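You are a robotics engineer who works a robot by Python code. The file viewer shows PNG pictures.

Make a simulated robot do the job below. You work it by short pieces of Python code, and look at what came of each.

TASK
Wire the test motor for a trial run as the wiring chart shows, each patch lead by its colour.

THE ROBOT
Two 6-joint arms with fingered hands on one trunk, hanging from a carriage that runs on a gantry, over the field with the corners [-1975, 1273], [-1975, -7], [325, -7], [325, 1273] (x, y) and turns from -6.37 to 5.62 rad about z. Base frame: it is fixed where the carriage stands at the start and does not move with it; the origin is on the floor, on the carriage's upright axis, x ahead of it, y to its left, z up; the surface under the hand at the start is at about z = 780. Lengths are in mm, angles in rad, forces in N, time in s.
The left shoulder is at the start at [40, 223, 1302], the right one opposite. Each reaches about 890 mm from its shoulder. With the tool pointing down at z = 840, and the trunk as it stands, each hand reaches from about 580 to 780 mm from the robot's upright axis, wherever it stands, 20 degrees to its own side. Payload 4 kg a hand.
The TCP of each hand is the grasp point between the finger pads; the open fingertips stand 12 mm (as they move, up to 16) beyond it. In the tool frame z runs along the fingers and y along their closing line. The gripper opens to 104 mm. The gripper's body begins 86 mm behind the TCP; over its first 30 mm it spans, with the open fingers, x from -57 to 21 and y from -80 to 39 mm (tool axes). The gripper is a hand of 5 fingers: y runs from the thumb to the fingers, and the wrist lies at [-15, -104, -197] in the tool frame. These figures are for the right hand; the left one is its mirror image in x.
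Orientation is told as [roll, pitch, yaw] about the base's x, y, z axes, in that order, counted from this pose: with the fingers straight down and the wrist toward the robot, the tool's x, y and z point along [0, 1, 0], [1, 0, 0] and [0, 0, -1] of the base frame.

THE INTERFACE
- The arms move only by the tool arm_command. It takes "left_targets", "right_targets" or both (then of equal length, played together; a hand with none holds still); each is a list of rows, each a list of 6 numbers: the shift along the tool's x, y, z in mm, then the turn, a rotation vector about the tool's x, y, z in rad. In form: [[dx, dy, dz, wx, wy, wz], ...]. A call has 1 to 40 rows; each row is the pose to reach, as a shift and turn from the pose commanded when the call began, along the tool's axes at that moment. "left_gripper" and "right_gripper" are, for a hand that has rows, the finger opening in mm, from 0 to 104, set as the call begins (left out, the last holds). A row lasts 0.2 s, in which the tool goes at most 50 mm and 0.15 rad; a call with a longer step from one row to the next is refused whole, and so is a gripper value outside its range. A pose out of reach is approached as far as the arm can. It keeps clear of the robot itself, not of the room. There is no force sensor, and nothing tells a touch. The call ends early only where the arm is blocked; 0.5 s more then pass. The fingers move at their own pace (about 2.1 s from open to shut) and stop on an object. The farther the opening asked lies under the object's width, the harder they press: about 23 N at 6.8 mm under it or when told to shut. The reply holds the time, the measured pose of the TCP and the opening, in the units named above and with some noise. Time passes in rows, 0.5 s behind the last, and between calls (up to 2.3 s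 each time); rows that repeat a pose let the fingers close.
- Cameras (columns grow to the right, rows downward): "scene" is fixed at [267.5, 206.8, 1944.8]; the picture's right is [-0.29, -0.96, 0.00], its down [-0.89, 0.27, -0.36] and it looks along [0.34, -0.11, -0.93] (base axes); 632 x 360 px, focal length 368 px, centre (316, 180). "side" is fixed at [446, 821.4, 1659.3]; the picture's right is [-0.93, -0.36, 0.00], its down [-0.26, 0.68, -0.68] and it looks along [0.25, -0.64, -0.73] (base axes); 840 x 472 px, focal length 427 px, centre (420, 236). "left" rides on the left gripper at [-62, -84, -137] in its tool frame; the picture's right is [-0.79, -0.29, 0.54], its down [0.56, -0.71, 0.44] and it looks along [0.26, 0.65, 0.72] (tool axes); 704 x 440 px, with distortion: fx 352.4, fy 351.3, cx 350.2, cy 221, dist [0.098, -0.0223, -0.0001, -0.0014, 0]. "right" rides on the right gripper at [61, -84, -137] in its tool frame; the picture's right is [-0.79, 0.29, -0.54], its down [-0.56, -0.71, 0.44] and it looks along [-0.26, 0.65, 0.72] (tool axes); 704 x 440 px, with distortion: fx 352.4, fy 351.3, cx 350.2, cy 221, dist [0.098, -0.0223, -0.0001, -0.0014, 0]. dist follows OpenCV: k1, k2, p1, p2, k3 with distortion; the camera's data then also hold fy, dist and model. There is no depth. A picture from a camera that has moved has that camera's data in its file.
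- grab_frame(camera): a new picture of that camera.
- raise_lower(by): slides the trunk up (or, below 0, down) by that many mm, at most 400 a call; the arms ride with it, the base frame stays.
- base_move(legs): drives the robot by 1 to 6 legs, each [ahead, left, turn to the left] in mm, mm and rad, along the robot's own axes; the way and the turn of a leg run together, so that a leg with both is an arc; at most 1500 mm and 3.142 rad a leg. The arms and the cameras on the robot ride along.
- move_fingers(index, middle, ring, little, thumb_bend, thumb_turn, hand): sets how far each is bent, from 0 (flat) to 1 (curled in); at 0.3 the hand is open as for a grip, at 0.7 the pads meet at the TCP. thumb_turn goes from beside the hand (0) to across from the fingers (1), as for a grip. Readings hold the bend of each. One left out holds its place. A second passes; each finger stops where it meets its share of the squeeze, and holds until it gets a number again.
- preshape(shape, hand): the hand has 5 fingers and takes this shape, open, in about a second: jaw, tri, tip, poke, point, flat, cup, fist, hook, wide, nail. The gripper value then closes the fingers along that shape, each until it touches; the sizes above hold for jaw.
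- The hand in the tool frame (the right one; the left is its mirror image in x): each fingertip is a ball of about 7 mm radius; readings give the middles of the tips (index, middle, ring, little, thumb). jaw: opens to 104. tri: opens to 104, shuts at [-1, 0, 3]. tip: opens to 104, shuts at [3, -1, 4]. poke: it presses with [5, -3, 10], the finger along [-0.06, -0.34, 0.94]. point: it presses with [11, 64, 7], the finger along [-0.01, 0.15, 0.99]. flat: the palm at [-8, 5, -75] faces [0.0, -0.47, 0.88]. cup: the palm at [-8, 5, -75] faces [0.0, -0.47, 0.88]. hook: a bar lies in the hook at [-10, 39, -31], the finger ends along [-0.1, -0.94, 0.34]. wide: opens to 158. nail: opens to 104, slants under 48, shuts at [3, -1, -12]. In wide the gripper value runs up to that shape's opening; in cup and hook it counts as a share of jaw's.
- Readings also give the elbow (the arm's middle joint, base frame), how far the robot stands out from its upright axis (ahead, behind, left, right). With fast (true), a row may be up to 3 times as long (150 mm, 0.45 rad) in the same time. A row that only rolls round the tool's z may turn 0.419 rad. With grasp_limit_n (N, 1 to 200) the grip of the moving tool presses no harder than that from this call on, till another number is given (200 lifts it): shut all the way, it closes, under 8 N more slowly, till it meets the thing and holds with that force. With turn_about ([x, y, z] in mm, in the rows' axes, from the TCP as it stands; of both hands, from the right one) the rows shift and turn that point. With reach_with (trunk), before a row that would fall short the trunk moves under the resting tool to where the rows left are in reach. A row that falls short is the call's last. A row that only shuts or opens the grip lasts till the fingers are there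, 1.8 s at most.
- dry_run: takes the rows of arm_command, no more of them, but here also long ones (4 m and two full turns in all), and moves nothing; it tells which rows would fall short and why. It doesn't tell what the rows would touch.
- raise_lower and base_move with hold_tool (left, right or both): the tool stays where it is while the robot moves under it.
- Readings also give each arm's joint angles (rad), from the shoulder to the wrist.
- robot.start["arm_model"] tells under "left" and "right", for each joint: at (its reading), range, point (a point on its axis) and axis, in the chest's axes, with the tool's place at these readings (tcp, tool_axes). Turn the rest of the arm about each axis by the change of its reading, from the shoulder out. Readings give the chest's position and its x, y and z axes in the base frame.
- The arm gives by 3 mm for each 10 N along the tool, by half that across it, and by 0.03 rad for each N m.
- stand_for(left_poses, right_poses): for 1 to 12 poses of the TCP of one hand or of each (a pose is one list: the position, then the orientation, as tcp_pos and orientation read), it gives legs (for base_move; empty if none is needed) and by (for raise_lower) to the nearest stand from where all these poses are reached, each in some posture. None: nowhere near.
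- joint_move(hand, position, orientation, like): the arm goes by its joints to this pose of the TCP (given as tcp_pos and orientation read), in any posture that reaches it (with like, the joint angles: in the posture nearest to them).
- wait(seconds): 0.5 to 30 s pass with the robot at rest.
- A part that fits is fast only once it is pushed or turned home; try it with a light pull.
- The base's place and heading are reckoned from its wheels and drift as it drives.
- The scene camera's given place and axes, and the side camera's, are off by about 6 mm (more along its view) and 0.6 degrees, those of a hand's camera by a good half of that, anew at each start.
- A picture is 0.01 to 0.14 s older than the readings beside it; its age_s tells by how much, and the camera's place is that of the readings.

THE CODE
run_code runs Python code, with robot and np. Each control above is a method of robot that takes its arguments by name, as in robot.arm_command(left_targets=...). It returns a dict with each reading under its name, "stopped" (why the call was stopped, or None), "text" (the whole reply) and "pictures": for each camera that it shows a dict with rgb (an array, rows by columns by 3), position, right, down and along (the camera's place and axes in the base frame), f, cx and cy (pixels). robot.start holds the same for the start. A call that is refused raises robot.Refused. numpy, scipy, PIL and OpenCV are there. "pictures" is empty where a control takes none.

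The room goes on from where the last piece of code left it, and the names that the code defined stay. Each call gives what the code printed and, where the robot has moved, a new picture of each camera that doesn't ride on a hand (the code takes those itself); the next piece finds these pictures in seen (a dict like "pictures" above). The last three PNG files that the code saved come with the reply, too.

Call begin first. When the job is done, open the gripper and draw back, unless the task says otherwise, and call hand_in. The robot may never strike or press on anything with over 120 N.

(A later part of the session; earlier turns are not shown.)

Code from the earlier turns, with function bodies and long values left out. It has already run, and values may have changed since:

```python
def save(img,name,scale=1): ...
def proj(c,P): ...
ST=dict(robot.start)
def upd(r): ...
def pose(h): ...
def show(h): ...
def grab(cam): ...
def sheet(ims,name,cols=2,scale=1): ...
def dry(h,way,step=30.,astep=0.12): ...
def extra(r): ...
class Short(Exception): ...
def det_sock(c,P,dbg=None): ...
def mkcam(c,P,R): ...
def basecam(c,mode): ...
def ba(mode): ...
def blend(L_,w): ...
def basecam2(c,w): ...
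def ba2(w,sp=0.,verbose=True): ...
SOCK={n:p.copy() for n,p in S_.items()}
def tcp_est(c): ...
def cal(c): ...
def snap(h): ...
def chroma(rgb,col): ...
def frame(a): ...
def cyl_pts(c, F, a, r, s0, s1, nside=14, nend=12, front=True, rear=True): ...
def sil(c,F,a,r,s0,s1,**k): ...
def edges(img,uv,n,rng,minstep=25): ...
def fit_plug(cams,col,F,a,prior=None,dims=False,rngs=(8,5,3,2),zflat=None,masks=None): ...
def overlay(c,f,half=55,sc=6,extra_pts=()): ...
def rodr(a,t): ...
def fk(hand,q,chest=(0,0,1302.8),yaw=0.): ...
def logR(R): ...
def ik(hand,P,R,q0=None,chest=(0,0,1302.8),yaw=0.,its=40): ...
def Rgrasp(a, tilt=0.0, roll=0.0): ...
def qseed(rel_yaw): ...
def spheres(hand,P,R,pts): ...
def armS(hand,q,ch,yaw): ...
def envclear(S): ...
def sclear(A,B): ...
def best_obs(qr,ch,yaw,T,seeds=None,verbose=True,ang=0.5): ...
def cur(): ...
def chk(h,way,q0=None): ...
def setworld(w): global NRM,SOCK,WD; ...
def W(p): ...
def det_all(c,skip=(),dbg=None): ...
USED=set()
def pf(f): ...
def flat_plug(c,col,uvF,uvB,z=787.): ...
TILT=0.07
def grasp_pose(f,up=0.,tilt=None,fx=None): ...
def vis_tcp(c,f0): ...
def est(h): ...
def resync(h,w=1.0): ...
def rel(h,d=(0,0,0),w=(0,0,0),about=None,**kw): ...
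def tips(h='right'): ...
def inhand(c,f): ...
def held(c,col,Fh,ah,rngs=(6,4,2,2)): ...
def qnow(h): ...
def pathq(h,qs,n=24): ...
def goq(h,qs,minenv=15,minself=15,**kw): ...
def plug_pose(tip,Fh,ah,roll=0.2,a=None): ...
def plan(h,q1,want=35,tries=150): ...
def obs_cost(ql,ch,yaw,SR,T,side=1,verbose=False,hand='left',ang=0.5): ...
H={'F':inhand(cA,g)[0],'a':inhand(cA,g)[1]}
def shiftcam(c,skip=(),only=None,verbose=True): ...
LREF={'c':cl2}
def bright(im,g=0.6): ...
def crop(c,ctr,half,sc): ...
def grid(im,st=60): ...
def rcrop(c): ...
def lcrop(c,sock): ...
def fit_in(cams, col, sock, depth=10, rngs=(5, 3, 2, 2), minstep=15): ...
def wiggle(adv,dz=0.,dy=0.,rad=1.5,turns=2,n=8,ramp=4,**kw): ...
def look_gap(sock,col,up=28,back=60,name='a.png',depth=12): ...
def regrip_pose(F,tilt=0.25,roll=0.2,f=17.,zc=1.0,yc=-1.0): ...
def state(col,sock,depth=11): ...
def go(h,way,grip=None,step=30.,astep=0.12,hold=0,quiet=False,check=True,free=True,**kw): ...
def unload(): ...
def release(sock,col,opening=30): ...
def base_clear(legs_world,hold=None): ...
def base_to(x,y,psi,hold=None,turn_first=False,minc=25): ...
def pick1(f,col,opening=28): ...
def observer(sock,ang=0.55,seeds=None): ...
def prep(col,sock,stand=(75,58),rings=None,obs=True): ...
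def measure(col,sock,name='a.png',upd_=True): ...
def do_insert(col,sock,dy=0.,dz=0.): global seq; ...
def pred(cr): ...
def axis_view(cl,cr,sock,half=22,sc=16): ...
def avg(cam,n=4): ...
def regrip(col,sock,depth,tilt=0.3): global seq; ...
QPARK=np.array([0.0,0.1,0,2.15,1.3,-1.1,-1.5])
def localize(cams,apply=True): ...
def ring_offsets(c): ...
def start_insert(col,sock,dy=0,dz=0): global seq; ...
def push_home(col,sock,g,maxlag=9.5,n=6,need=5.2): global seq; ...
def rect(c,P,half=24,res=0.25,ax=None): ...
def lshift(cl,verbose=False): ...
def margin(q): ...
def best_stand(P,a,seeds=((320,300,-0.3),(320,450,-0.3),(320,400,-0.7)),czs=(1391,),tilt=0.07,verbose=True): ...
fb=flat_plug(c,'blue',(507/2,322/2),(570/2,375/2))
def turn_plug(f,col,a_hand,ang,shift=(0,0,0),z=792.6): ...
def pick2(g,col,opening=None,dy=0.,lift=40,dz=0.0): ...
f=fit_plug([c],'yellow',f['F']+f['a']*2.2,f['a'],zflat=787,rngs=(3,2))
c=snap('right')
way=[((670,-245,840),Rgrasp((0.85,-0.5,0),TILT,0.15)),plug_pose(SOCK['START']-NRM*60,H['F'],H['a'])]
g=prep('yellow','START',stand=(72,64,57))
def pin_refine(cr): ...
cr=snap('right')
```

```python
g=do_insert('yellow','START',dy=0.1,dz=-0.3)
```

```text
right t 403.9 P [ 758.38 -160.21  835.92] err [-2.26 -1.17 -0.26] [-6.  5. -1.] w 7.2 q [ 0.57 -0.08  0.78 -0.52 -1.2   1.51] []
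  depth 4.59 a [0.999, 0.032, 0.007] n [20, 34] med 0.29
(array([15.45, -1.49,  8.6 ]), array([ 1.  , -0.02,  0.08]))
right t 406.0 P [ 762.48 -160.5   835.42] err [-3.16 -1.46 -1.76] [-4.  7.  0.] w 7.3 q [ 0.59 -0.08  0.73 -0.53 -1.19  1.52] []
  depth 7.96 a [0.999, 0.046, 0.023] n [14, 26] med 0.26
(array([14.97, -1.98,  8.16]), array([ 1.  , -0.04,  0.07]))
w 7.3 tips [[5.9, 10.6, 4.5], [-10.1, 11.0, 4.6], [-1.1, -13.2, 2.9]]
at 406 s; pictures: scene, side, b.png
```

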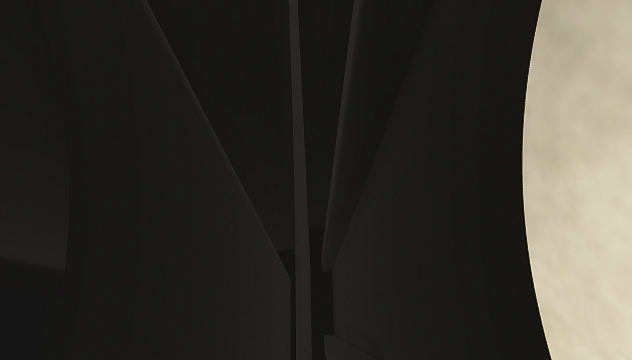

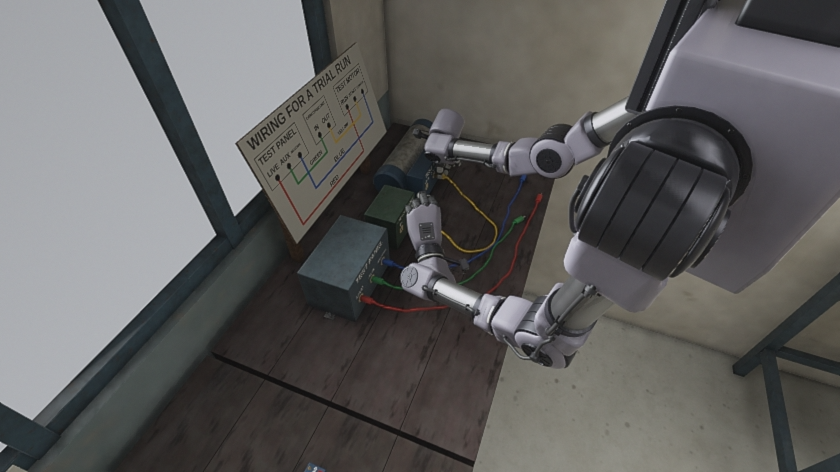

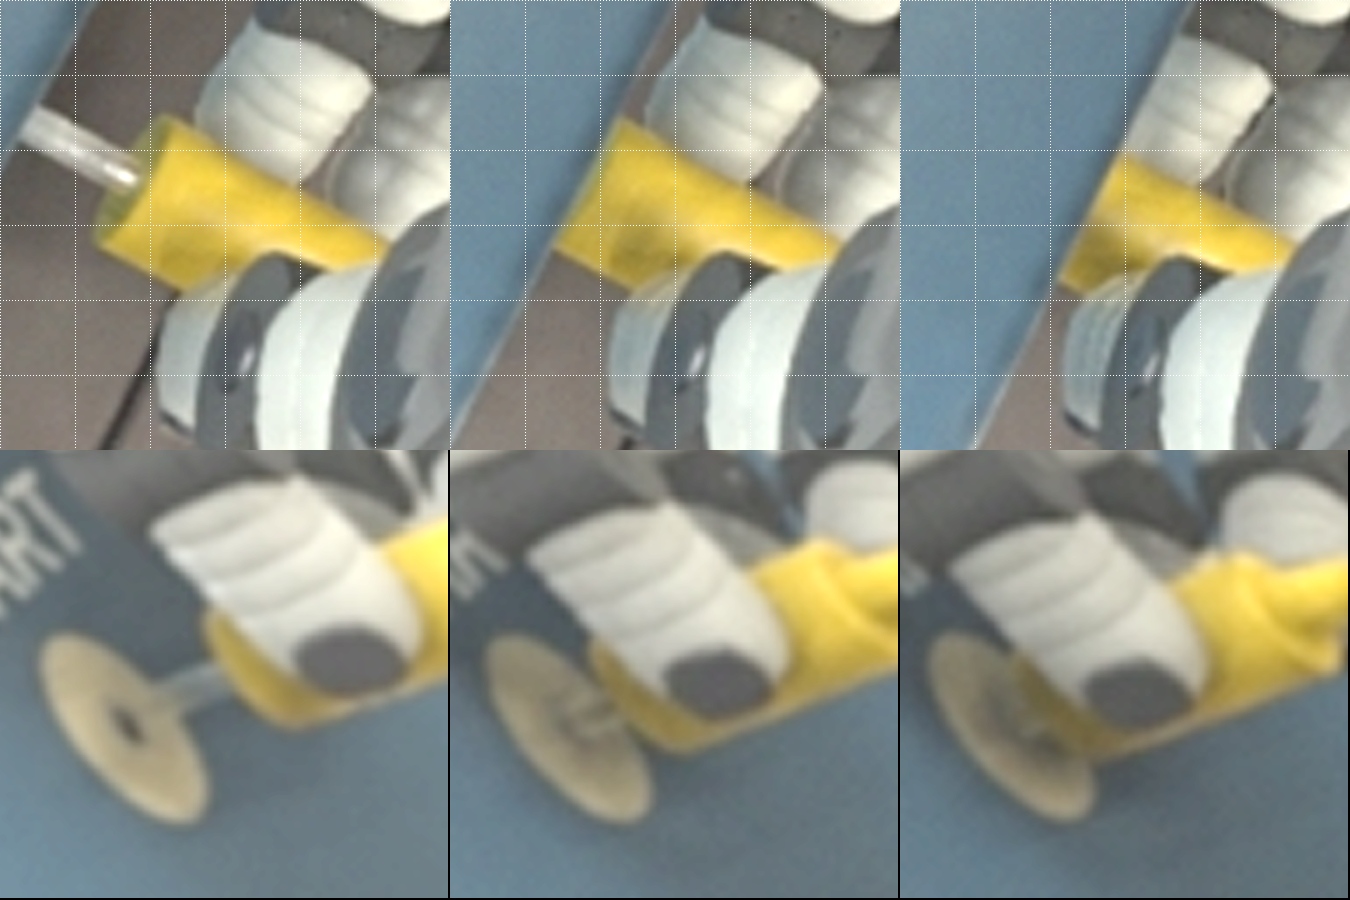

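```python
rel('right',NRM*1.5+np.array([0,0.8,0.8]),step=1,hold=1,free=False)
g=regrip('yellow','START',9.0)
assert 7<g['depth']<12 and g['a'][0]>0.99
g=push_home('yellow','START',g)
```

```text
right t 406.7 P [ 763.39 -159.74  836.37] err [-3.76 -1.5  -1.61] [-6.  9. -1.] w 7.3 q [ 0.6  -0.08  0.72 -0.53 -1.19  1.52] []
right t 407.6 P [ 762.76 -158.68  836.14] err [-0.93  0.94 -0.36] [-1. -0. -2.] w 7.3 q [ 0.58 -0.08  0.76 -0.52 -1.19  1.51] []
right t 409.6 P [ 762.91 -159.02  836.4 ] err [-0.78  0.6  -0.1 ] [-1. -1. -1.] w 28.4 q [ 0.58 -0.08  0.76 -0.52 -1.19  1.51] []
right t 410.9 P [ 758.49 -157.39  853.72] err [ 1.04  0.65 -0.62] [-1.  4. -1.] w 28.5 q [ 0.41 -0.08  1.06 -0.49 -1.15  1.57] []
  depth 8.27 a [1.0, -0.017, -0.001] n [48, 48] med 0.24
right t 412.0 P [ 760.6  -159.18  832.05] err [-0.12 -1.13 -0.3 ] [-1.  5. -1.] w 28.5 q [ 0.44 -0.07  0.95 -0.51 -1.07  1.61] []
  depth 7.99 a [1.0, 0.002, 0.001] n [50, 24] med 0.27
(array([16.17, -1.63,  9.12]), array([ 0.96, -0.  ,  0.29]))
right t 414.2 P [ 760.5  -158.81  832.07] err [-0.12 -0.36 -0.17] [-0.  3. -1.] w 5.6 q [ 0.44 -0.07  0.95 -0.51 -1.07  1.61] []
w 5.6 tips [[5.1, 10.7, 3.6], [-9.3, 11.9, 2.5], [-1.0, -11.8, 2.9]]
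  depth 7.85 a [0.999, 0.037, -0.013] n [36, 25] med 0.3
right t 415.6 P [ 760.94 -158.9   832.78] err [-2.68 -0.46 -0.3 ] [-2.  6. -2.] w 5.6 q [ 0.44 -0.07  0.94 -0.51 -1.07  1.61] []
  depth 8.4 a [0.999, 0.042, -0.02] n [36, 20] med 0.31
  lag 2.7 adv 0.9
right t 416.9 P [ 762.07 -159.83  833.52] err [-4.54 -1.38 -0.27] [-1.  9. -3.] w 5.7 q [ 0.45 -0.07  0.93 -0.51 -1.07  1.61] []
  depth 8.28 a [0.996, 0.089, -0.011] n [32, 19] med 0.43
  lag 4.5 adv 1.6
right t 418.2 P [ 763.01 -159.24  832.27] err [-6.61 -0.79 -2.4 ] [-2. 13. -3.] w 5.7 q [ 0.46 -0.07  0.92 -0.51 -1.07  1.62] []
  depth 9.44 a [0.998, 0.056, 0.017] n [32, 18] med 0.4
  lag 6.6 adv 2.9
right t 419.5 P [ 763.78 -158.41  832.08] err [-8.83  0.04 -4.03] [ 0. 16. -1.] w 5.6 q [ 0.47 -0.07  0.91 -0.51 -1.07  1.62] []
no rings
  depth 9.85 a [0.997, 0.003, -0.08] n [31, 14] med 0.3
  lag 8.8 adv 3.5
right t 420.8 P [ 768.03 -158.31  833.54] err [-7.59  0.13 -2.97] [ 0. 14. -1.] w 5.6 q [ 0.48 -0.08  0.89 -0.51 -1.07  1.62] []
no rings
  depth 9.66 a [0.998, 0.04, 0.039] n [16, 12] med 0.21
  lag 7.6 adv 7.6
w 5.6 tips [[6.0, 10.2, 4.0], [-9.1, 10.0, 2.4], [-1.0, -11.8, 2.9]]
at 421 s; pictures: scene, side, b.png, c.png
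```

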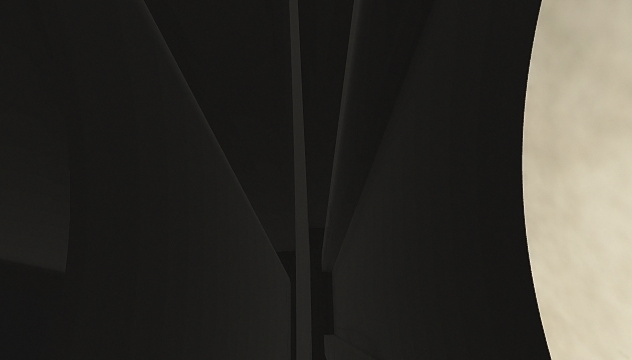

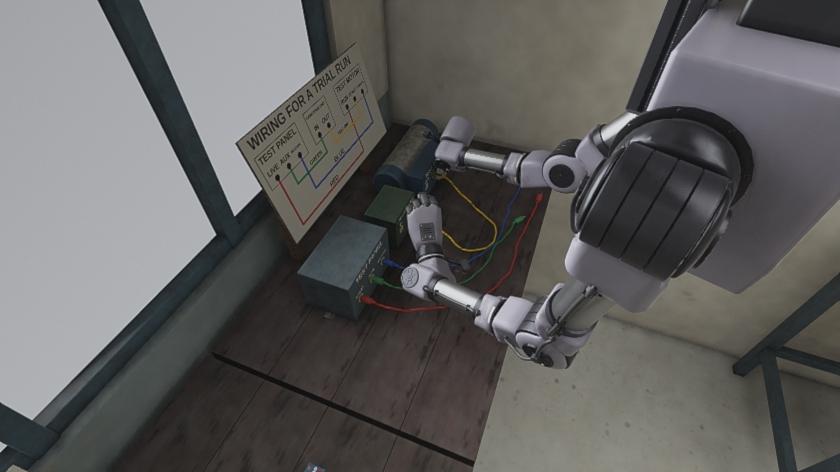

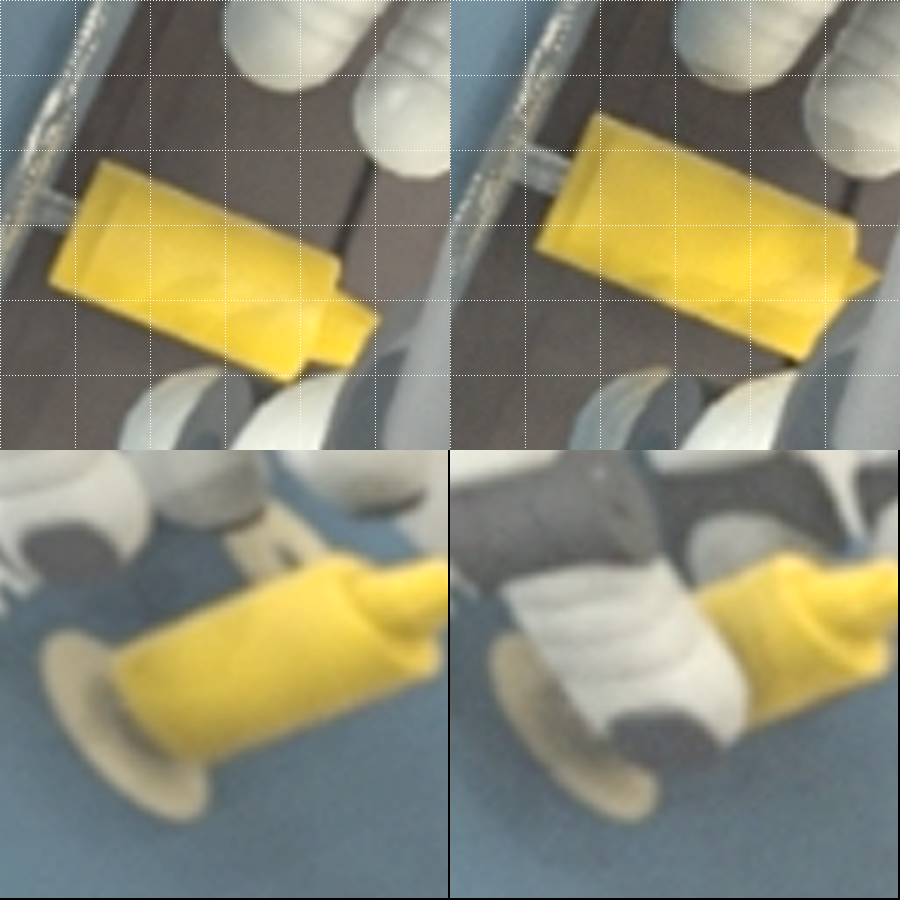

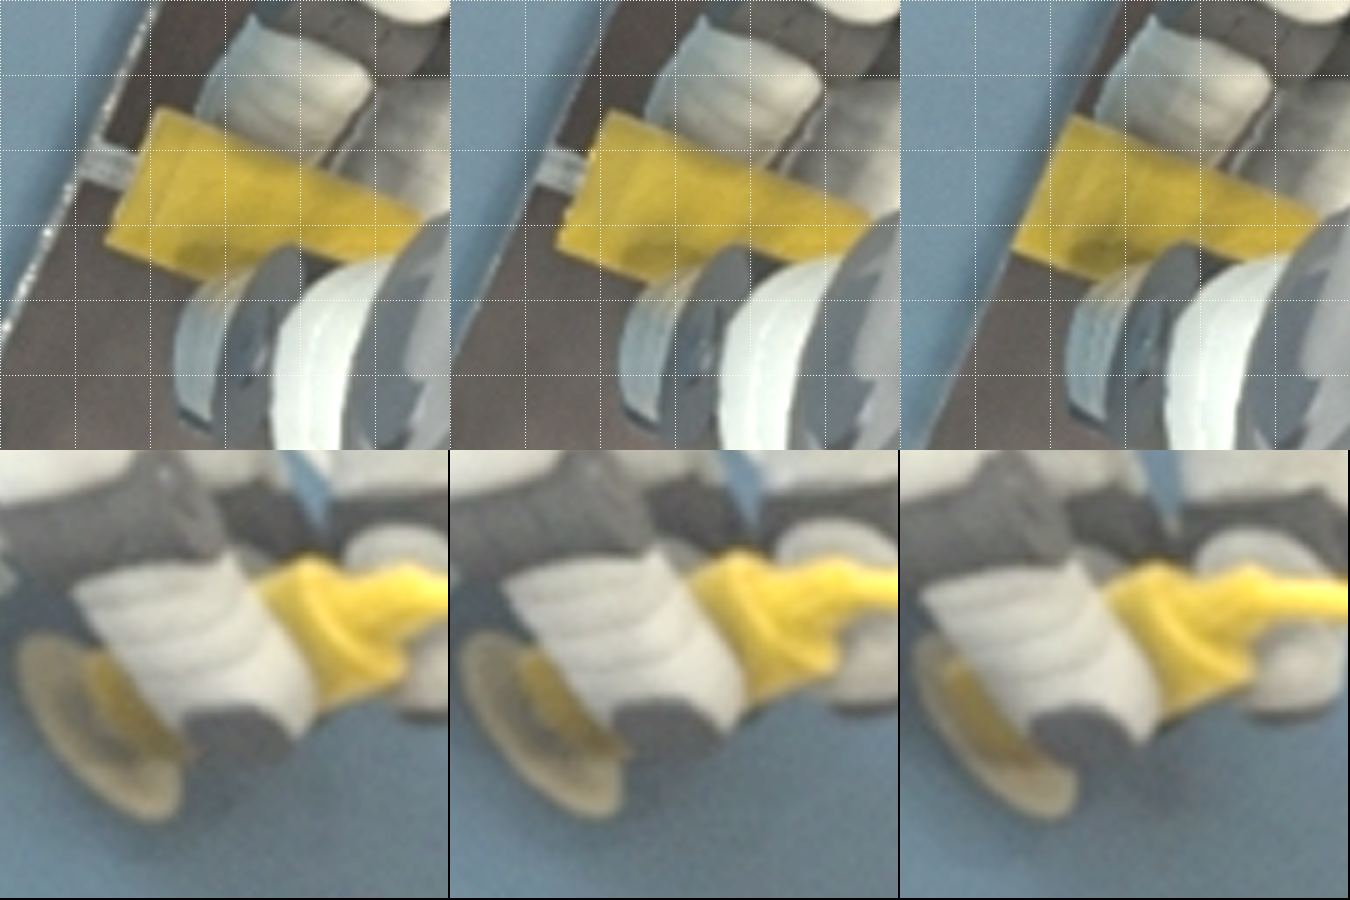

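```python
g2=release('START','yellow'); USED.add('START')
qs=plan('left',QPARK,tries=60); goq('left',qs)
go('right',[((630,-170,915),Rgrasp(NRM,TILT,0.2))],step=20)
base_to(318,325,-0.25)
way=[((580,-220,890),Rgrasp((0.7,-0.7,0),TILT,0.2)),((530,-265,845),Rgrasp((0.1,-1,0),TILT,0.12))]
o=chk('right',way+[grasp_pose(fb,35),grasp_pose(fb,0)]); go('right',way,step=20,astep=0.1,hold=1); c=snap('right'); save(c['rgb'],'b.png',2)
```

```text
right t 422.0 P [ 767.29 -158.16  833.36] err [-1.34  0.17 -0.42] [-0.  5.  2.] w 5.9 q [ 0.46 -0.07  0.92 -0.51 -1.06  1.62] []
right t 423.8 P [ 769.33 -159.5   834.31] err [ 0.69 -1.17  0.54] [-4. -0.  0.] w 28.4 q [ 0.46 -0.07  0.91 -0.51 -1.06  1.62] []
right t 425.1 P [ 759.47 -159.22  863.54] err [ 0.49 -0.31  1.5 ] [-1. -2. -1.] w 28.4 q [ 0.41 -0.08  1.09 -0.49 -1.17  1.55] []
right t 426.2 P [ 729.08 -160.69  861.61] err [-0.34 -0.23  0.16] [-1. -4. -2.] w 28.4 q [ 0.46 -0.07  1.05 -0.5  -1.36  1.42] []
cam [ -4.15  50.06 189.75]
  depth 14.31 a [1.0, 0.011, -0.006] n [48, 39] med 0.2
F [ 784.8  -156.37  829.64] a [1.0, 0.016, 0.003] n [48, 33] med 0.2 rb 7.0
front-socket [0.38 0.05 0.19]
path clear env 42 self 88 8
left t 428.2 P [ 761.19  220.3  1100.88] err [3.74 0.17 3.47] [-0. -2.  1.] w 8.0 q [ 0.01  0.1   2.15  1.3  -1.1  -1.49] []
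right t 429.9 P [ 629.08 -171.13  914.9 ] err [-0.92 -1.13 -0.1 ] [-1. -1.  6.] w 28.4 q [ 0.19 -0.01  1.62 -0.41 -1.61  1.25] []
base clearance {'left': np.float64(80.02405334602258), 'right': np.float64(64.09608359407432)}
base (array([ 319.2,  326.1, 1391.5]), np.float64(-0.24978072167491142)) []
  q [ 0.05  0.33  1.64 -0.09 -1.86  2.07] e 0.0 elb [ 320.  -21. 1068.] wr [ 605. -155. 1103.] env 94.0 (np.int64(0), np.int64(7))
  q [ 0.15  0.42  1.32  0.12 -1.94  2.67] e 0.0 elb [ 343.  -55. 1085.] wr [ 607. -228. 1052.] env 50.0 (np.int64(0), np.int64(7))
  q [ 0.39  0.4   0.87  0.04 -1.87  2.7 ] e 0.0 elb [ 415.  -66. 1110.] wr [ 639. -272. 1022.] env 33.0 (np.int64(0), np.int64(7))
  q [ 0.48  0.37  0.61 -0.   -1.69  2.7 ] e 0.0 elb [ 442.  -62. 1120.] wr [ 639. -272.  987.] env -2.0 (np.int64(0), np.int64(7))
right t 435.3 P [ 529.44 -265.    844.76] err [-0.56 -0.   -0.24] [ 2. -2.  4.] w 28.4 q [ 0.15  0.42  1.32  0.13 -1.94  2.67] []
at 435 s; pictures: scene, side, a.png, b.png
```

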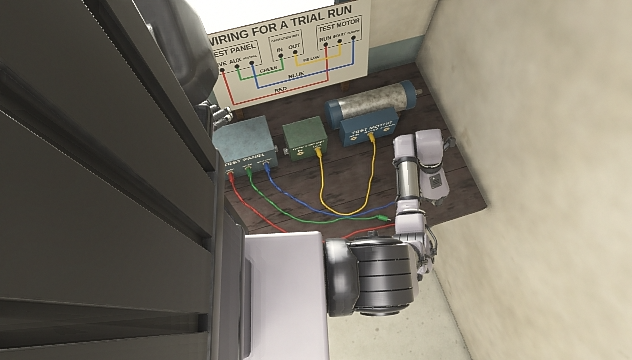

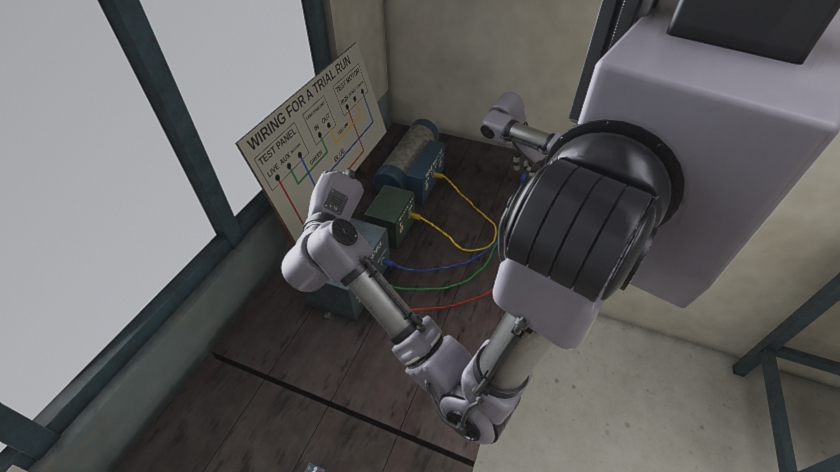

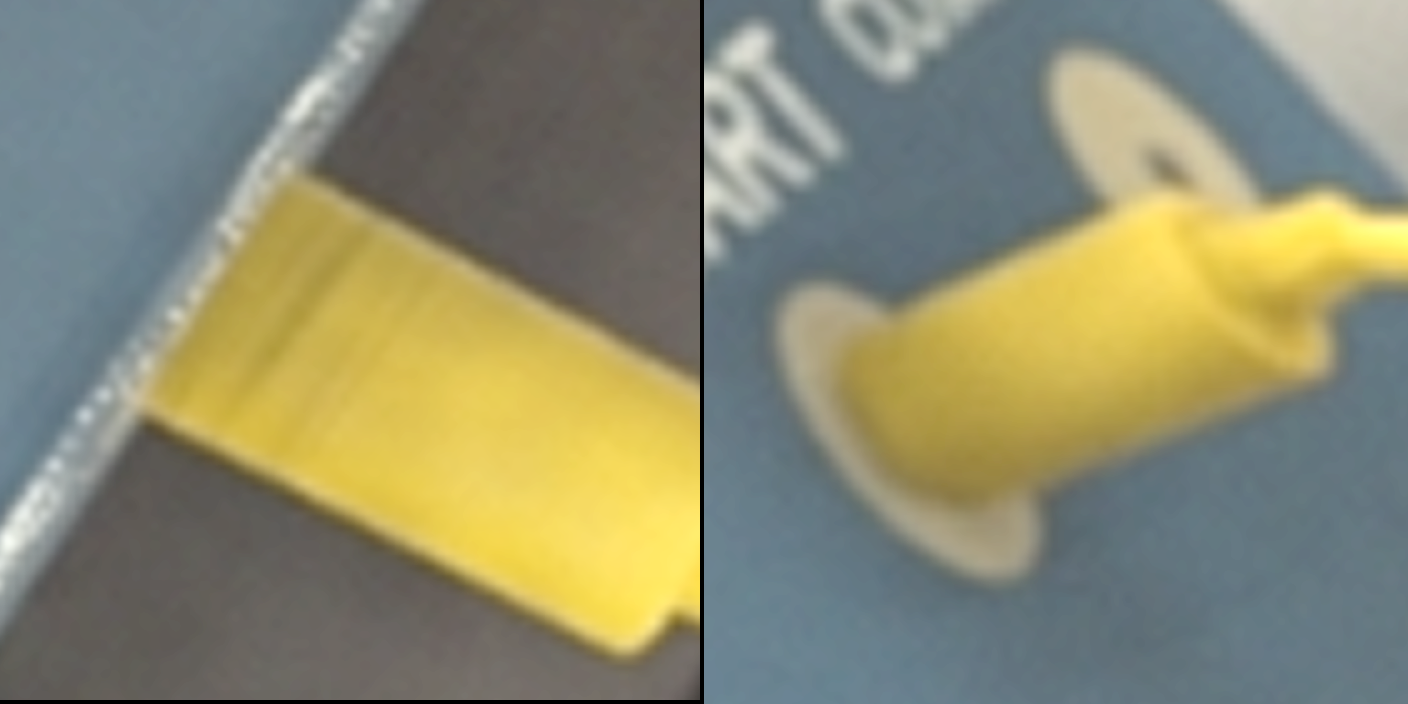

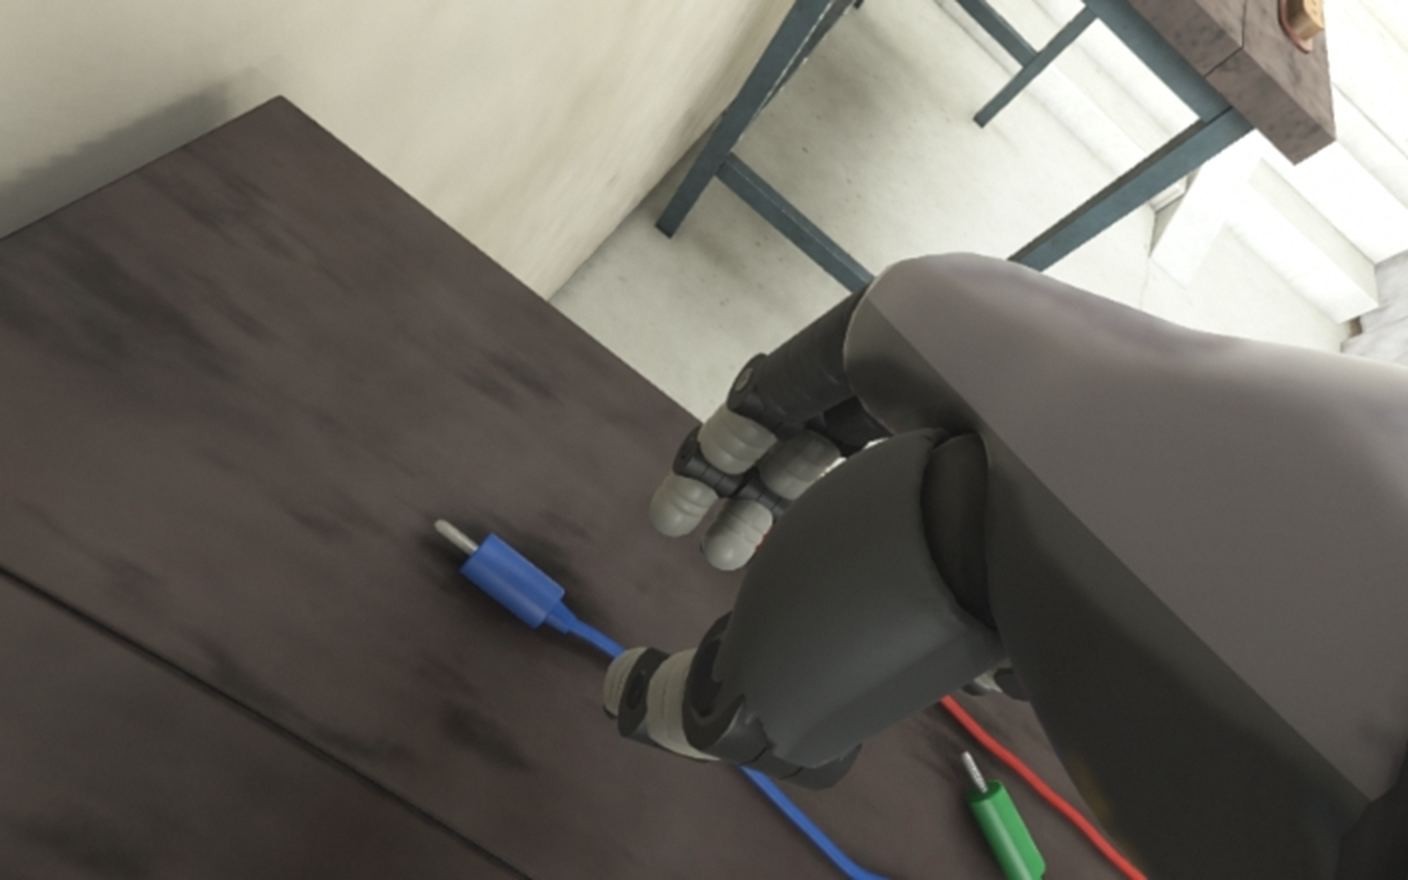

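```python
f=flat_plug(c,'blue',(477/2,552/2),(550/2,610/2)); pf(f)
g=pick1(f,'blue',28)
assert g['med']<0.4 and abs(g['F']-f['F']).max()<3
c5=pick2(g,'blue',lift=38)
```

```text
F [ 531.83 -309.28  786.98] a [-0.06, -0.998, 0.001] n [48] med 0.21 rb 7.0
  q [ 0.39  0.4   0.88  0.05 -1.87  2.71] e 0.0 elb [ 414.  -65. 1109.] wr [ 639. -270. 1022.] env 33.0 (np.int64(0), np.int64(7))
right t 436.3 P [ 531.84 -291.81  826.16] err [-0.99  1.   -0.48] [ 1. -1. -0.] w 27.1 q [ 0.39  0.39  0.88  0.05 -1.87  2.71] []
F [ 531.24 -308.13  786.99] a [-0.065, -0.998, 0.0] n [37] med 0.24 rb 7.0
right t 437.3 P [ 532.33 -292.51  798.82] err [ 0.02 -0.84 -1.81] [1. 1. 4.] w 27.1 q [ 0.45  0.37  0.7   0.01 -1.75  2.71] []
F [ 531.37 -309.49  786.97] a [-0.066, -0.998, 0.001] n [42] med 0.39 rb 7.0
(array([16.29, -0.02, 13.03]), array([1.  , 0.  , 0.07]))
right t 438.2 P [ 531.94 -294.09  792.74] err [-0.51 -1.07  1.1 ] [-1.  2. -4.] w 26.9 q [ 0.48  0.37  0.62  0.01 -1.71  2.71] []
w 26.9 tips [[6.6, 21.4, 4.0], [-9.9, 20.9, 3.7], [0.7, -22.1, 3.3]]
right t 439.7 P [ 531.84 -294.39  792.74] err [-0.61 -1.37  1.1 ] [-1.  1. -4.] w 7.6 q [ 0.48  0.37  0.62  0.01 -1.71  2.71] []
w 7.6 tips [[5.7, 10.6, 4.5], [-9.7, 12.8, 3.7], [1.1, -12.1, 3.2]]
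F [ 532.62 -309.47  787.  ] a [-0.044, -0.999, 0.0] n [17] med 0.07 rb 7.0
{'F': array([14.26, -1.69,  6.73]), 'a': array([ 1.  , -0.03,  0.07])}
right t 441.1 P [ 532.14 -292.63  811.15] err [-0.31  0.39 -0.48] [-1.  0. -4.] w 8.4 q [ 0.42  0.38  0.78  0.03 -1.81  2.72] []
right t 442.3 P [ 532.27 -292.76  831.61] err [-0.18  0.27  1.98] [-1.  0. -3.] w 8.4 q [ 0.38  0.4   0.9   0.06 -1.89  2.72] []
w 8.4 tips [[6.0, 11.1, 4.4], [-9.7, 12.8, 3.7], [1.1, -12.1, 3.2]]
at 442 s; pictures: scene, side, a.png
```

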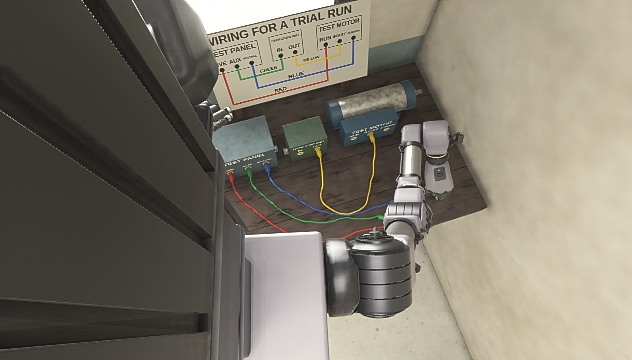

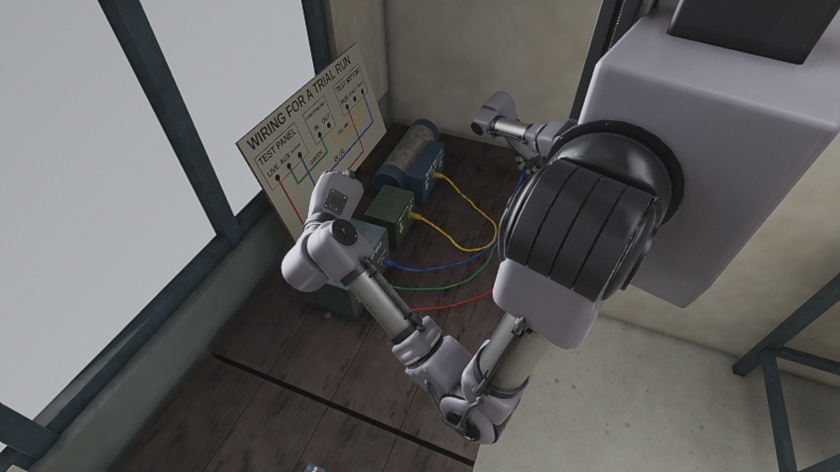

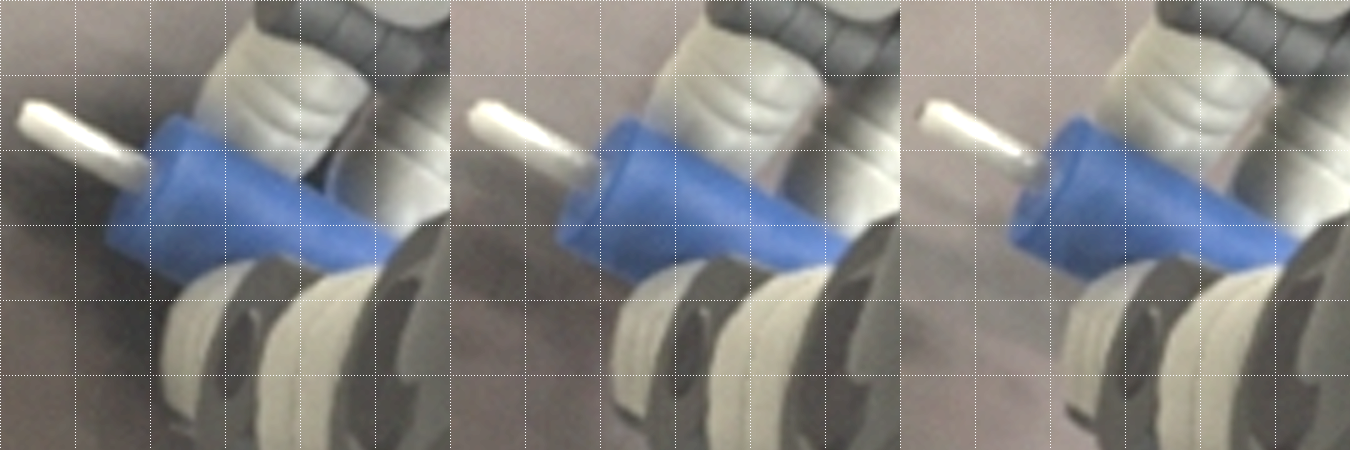

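```python
H['F']=H['F']+[0,0,0.8]
way=[((590,-268,832),Rgrasp((0.5,-0.87,0),TILT,0.1)),((645,-240,835),Rgrasp((0.9,-0.43,0),TILT,0.2)),plug_pose(SOCK['COM']-NRM*66,H['F'],H['a'])]
chk('right',way); go('right',way,step=12,astep=0.07,hold=1); c=snap('right'); tips(); sheet([rcrop(c5),rcrop(c)],'a.png'); save(c['rgb'],'b.png',1.5)
```

```text
q [ 0.26  0.31  1.14 -0.16 -1.73  2.27] e 0.0 elb [ 388.  -29. 1083.] wr [ 649. -201. 1037.] env 37.0 (np.int64(0), np.int64(7))
  q [ 0.21  0.26  1.28 -0.19 -1.5   1.75] e 0.0 elb [ 375.  -11. 1073.] wr [ 647. -170. 1048.] env 39.0 (np.int64(0), np.int64(7))
  q [ 0.24  0.22  1.26 -0.21 -1.34  1.37] e 0.0 elb [ 390.    1. 1072.] wr [ 663. -155. 1048.] env 40.0 (np.int64(0), np.int64(7))
right t 447.7 P [ 690.22 -218.87  834.96] err [ 0.59  0.19 -0.6 ] [-5.  4. -3.] w 8.6 q [ 0.24  0.21  1.25 -0.22 -1.34  1.38] []
w 8.6 tips [[6.0, 11.1, 4.4], [-10.1, 11.0, 3.3], [1.1, -12.1, 3.2]]
at 448 s; pictures: scene, side, a.png, b.png
```

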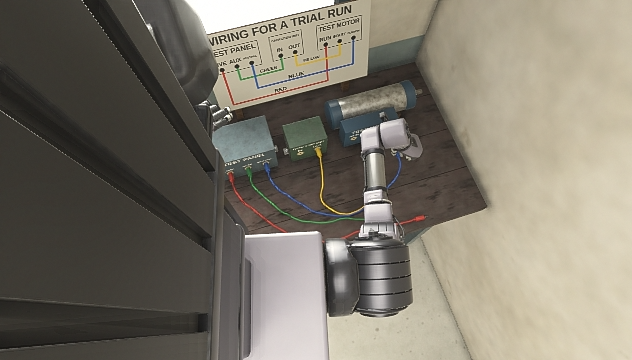

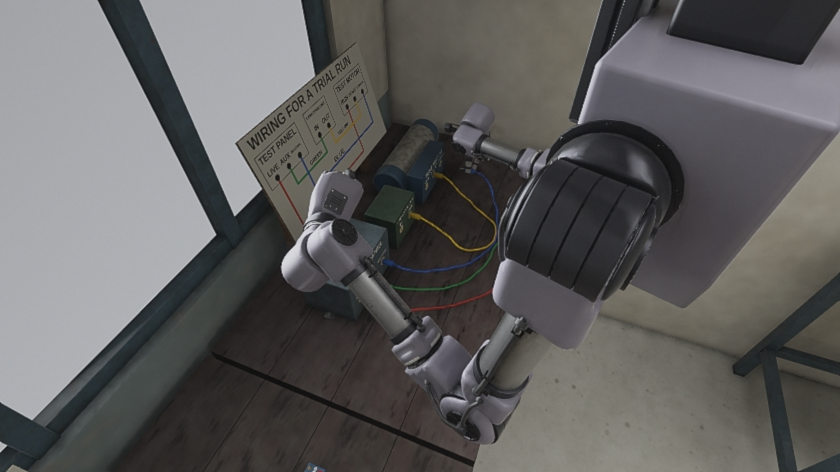

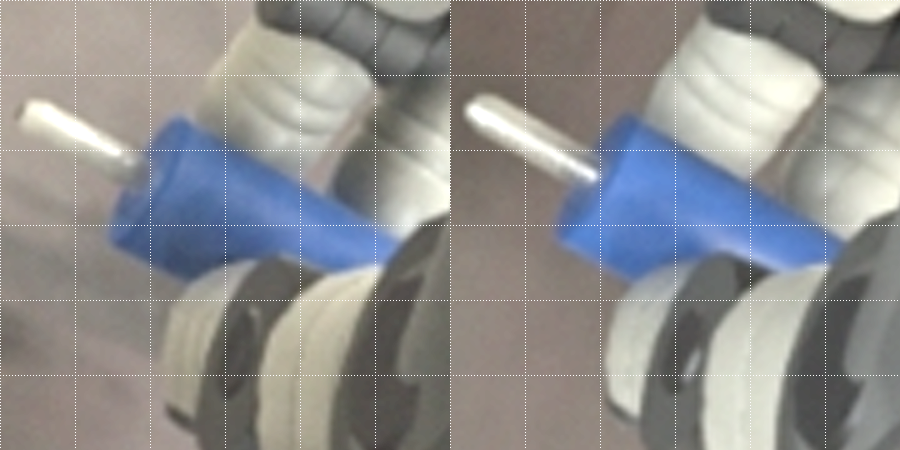

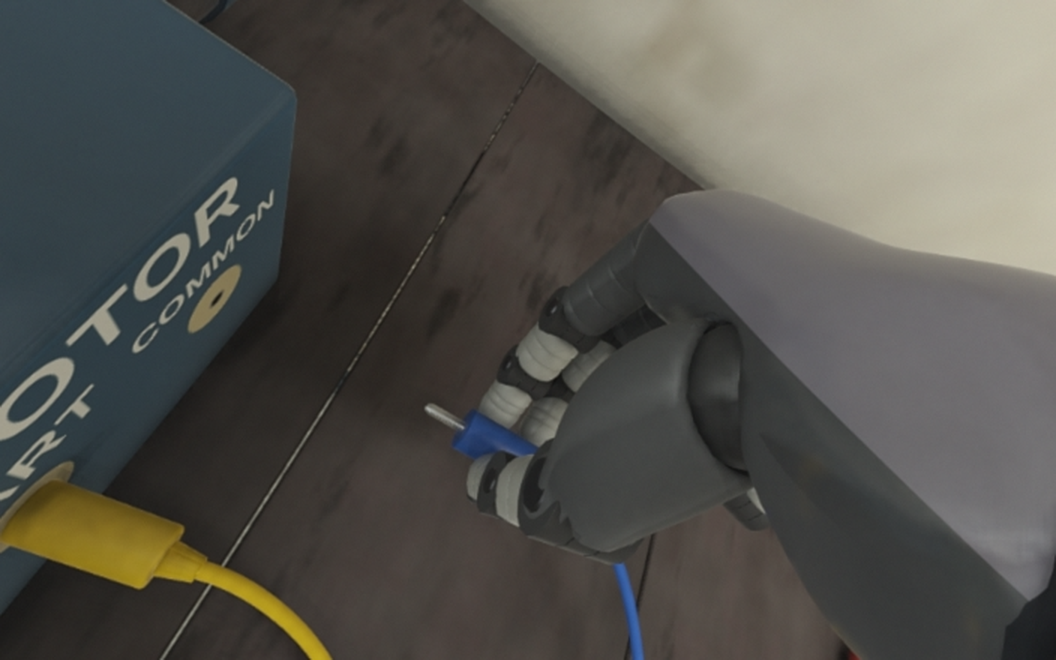

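```python
names=['go','rel','base_to','observer','prep','measure','pin_refine','start_insert','do_insert','regrip','push_home','release','look_gap','state','localize','ring_offsets','pick1','pick2','turn_plug','flat_plug','grasp_pose','plug_pose','snap','grab','save','sheet','rcrop','lcrop','best_stand','axis_view','Rgrasp']
base_to(258,220,-0.28,hold='right')
cr=snap('right'); print(est('right')[0], ST['right_grip_width'])
save(cr['rgb'],'a.png',1.4)
```

```text
base clearance {'left': np.float64(79.10477221361316), 'right': np.float64(72.22998233092046)}
base (array([ 257.7,  221.4, 1389.7]), np.float64(-0.28066219461476494)) []
[ 690.39 -218.35  834.23] 8.5
at 451 s; pictures: scene, side, a.png
```

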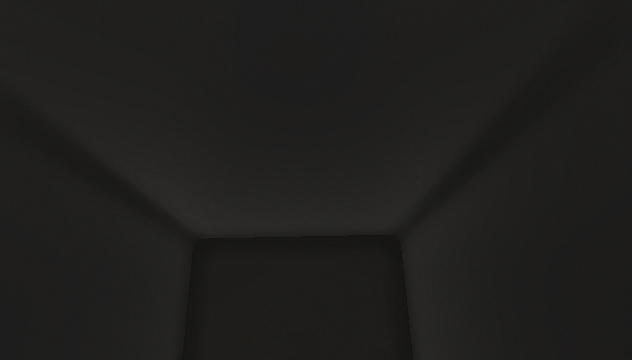

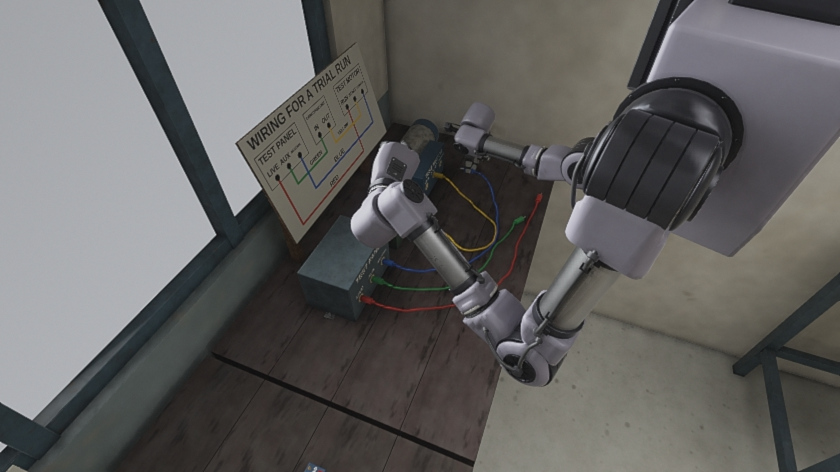

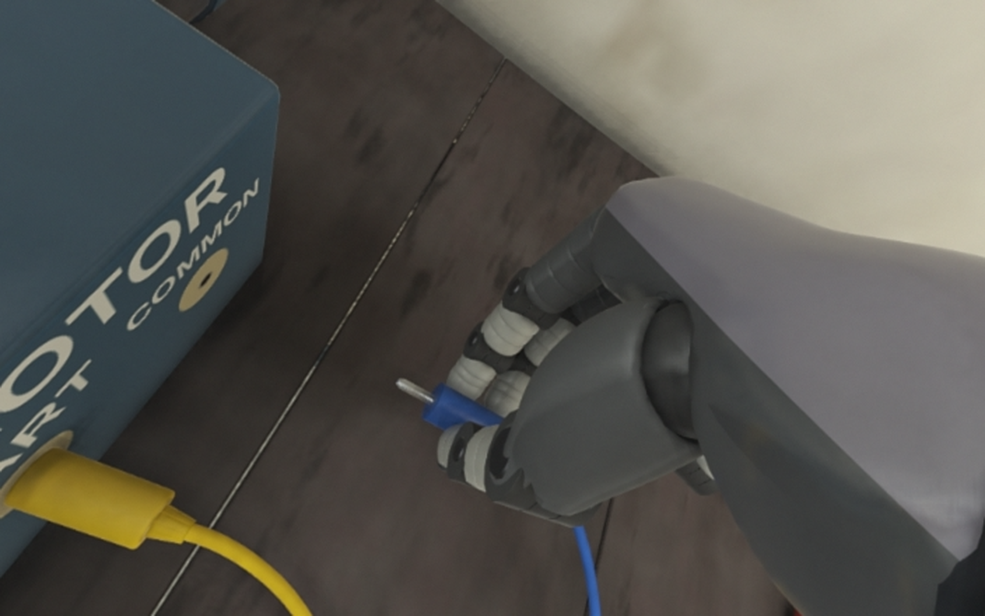

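```python
g=prep('blue','COM',stand=(72,64,57))
```

```text
right t 452.0 P [ 683.64 -217.93  835.67] err [0.01 1.13 0.11] [2. 1. 1.] w 9.0 q [ 0.33 -0.06  1.17 -0.49 -1.35  1.43] []
right t 452.9 P [ 692.21 -218.09  836.71] err [0.57 0.97 1.15] [1. 2. 2.] w 9.0 q [ 0.35 -0.07  1.13 -0.49 -1.35  1.44] []
right t 453.6 P [ 699.24 -219.27  835.51] err [ 0.6  -0.22 -0.05] [1. 2. 1.] w 9.0 q [ 0.38 -0.07  1.1  -0.49 -1.34  1.44] []
world [0.29 1.14 0.01] 0.0001 rms 0.85 [['COM'], ['COM'], ['COM']]
  d 374.0 u [ 0.44 -0.88 -0.16] px 600.0 340.0 env 42.0 self 68.0 ql [ 0.09 -0.18  1.18  2.09 -0.92 -2.32] P [740.  11. 930.] C [609. 115. 890.] o [ 0.17 -1.25 -1.19]
path clear env 42 self 68 9
left t 456.0 P [740.6   10.52 929.51] err [ 0.81 -0.97 -0.42] [-1. -3.  4.] w 8.0 q [ 0.1  -0.18  1.16  2.1  -0.93 -2.34] []
right t 456.9 P [ 725.75 -218.76  836.73] err [-0.21 -0.54  1.29] [1. 3. 2.] w 8.3 q [ 0.47 -0.07  0.96 -0.51 -1.3   1.48] []
  cam fix ['RUN'] [ 0.3   0.18  0.28 -0.29 -0.41  0.58] [-0.  0.]
['RUN']
tip-sock [-30.33  -0.69   0.95] a [1.0, -0.008, 0.003] n [28, 29] med 0.24 inhand [13.85 -1.38  7.92] [0.998, -0.016, 0.064] T-cmd [ 0.12 -0.29  1.15]
at 457 s; pictures: scene, side, a.png, b.png
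```

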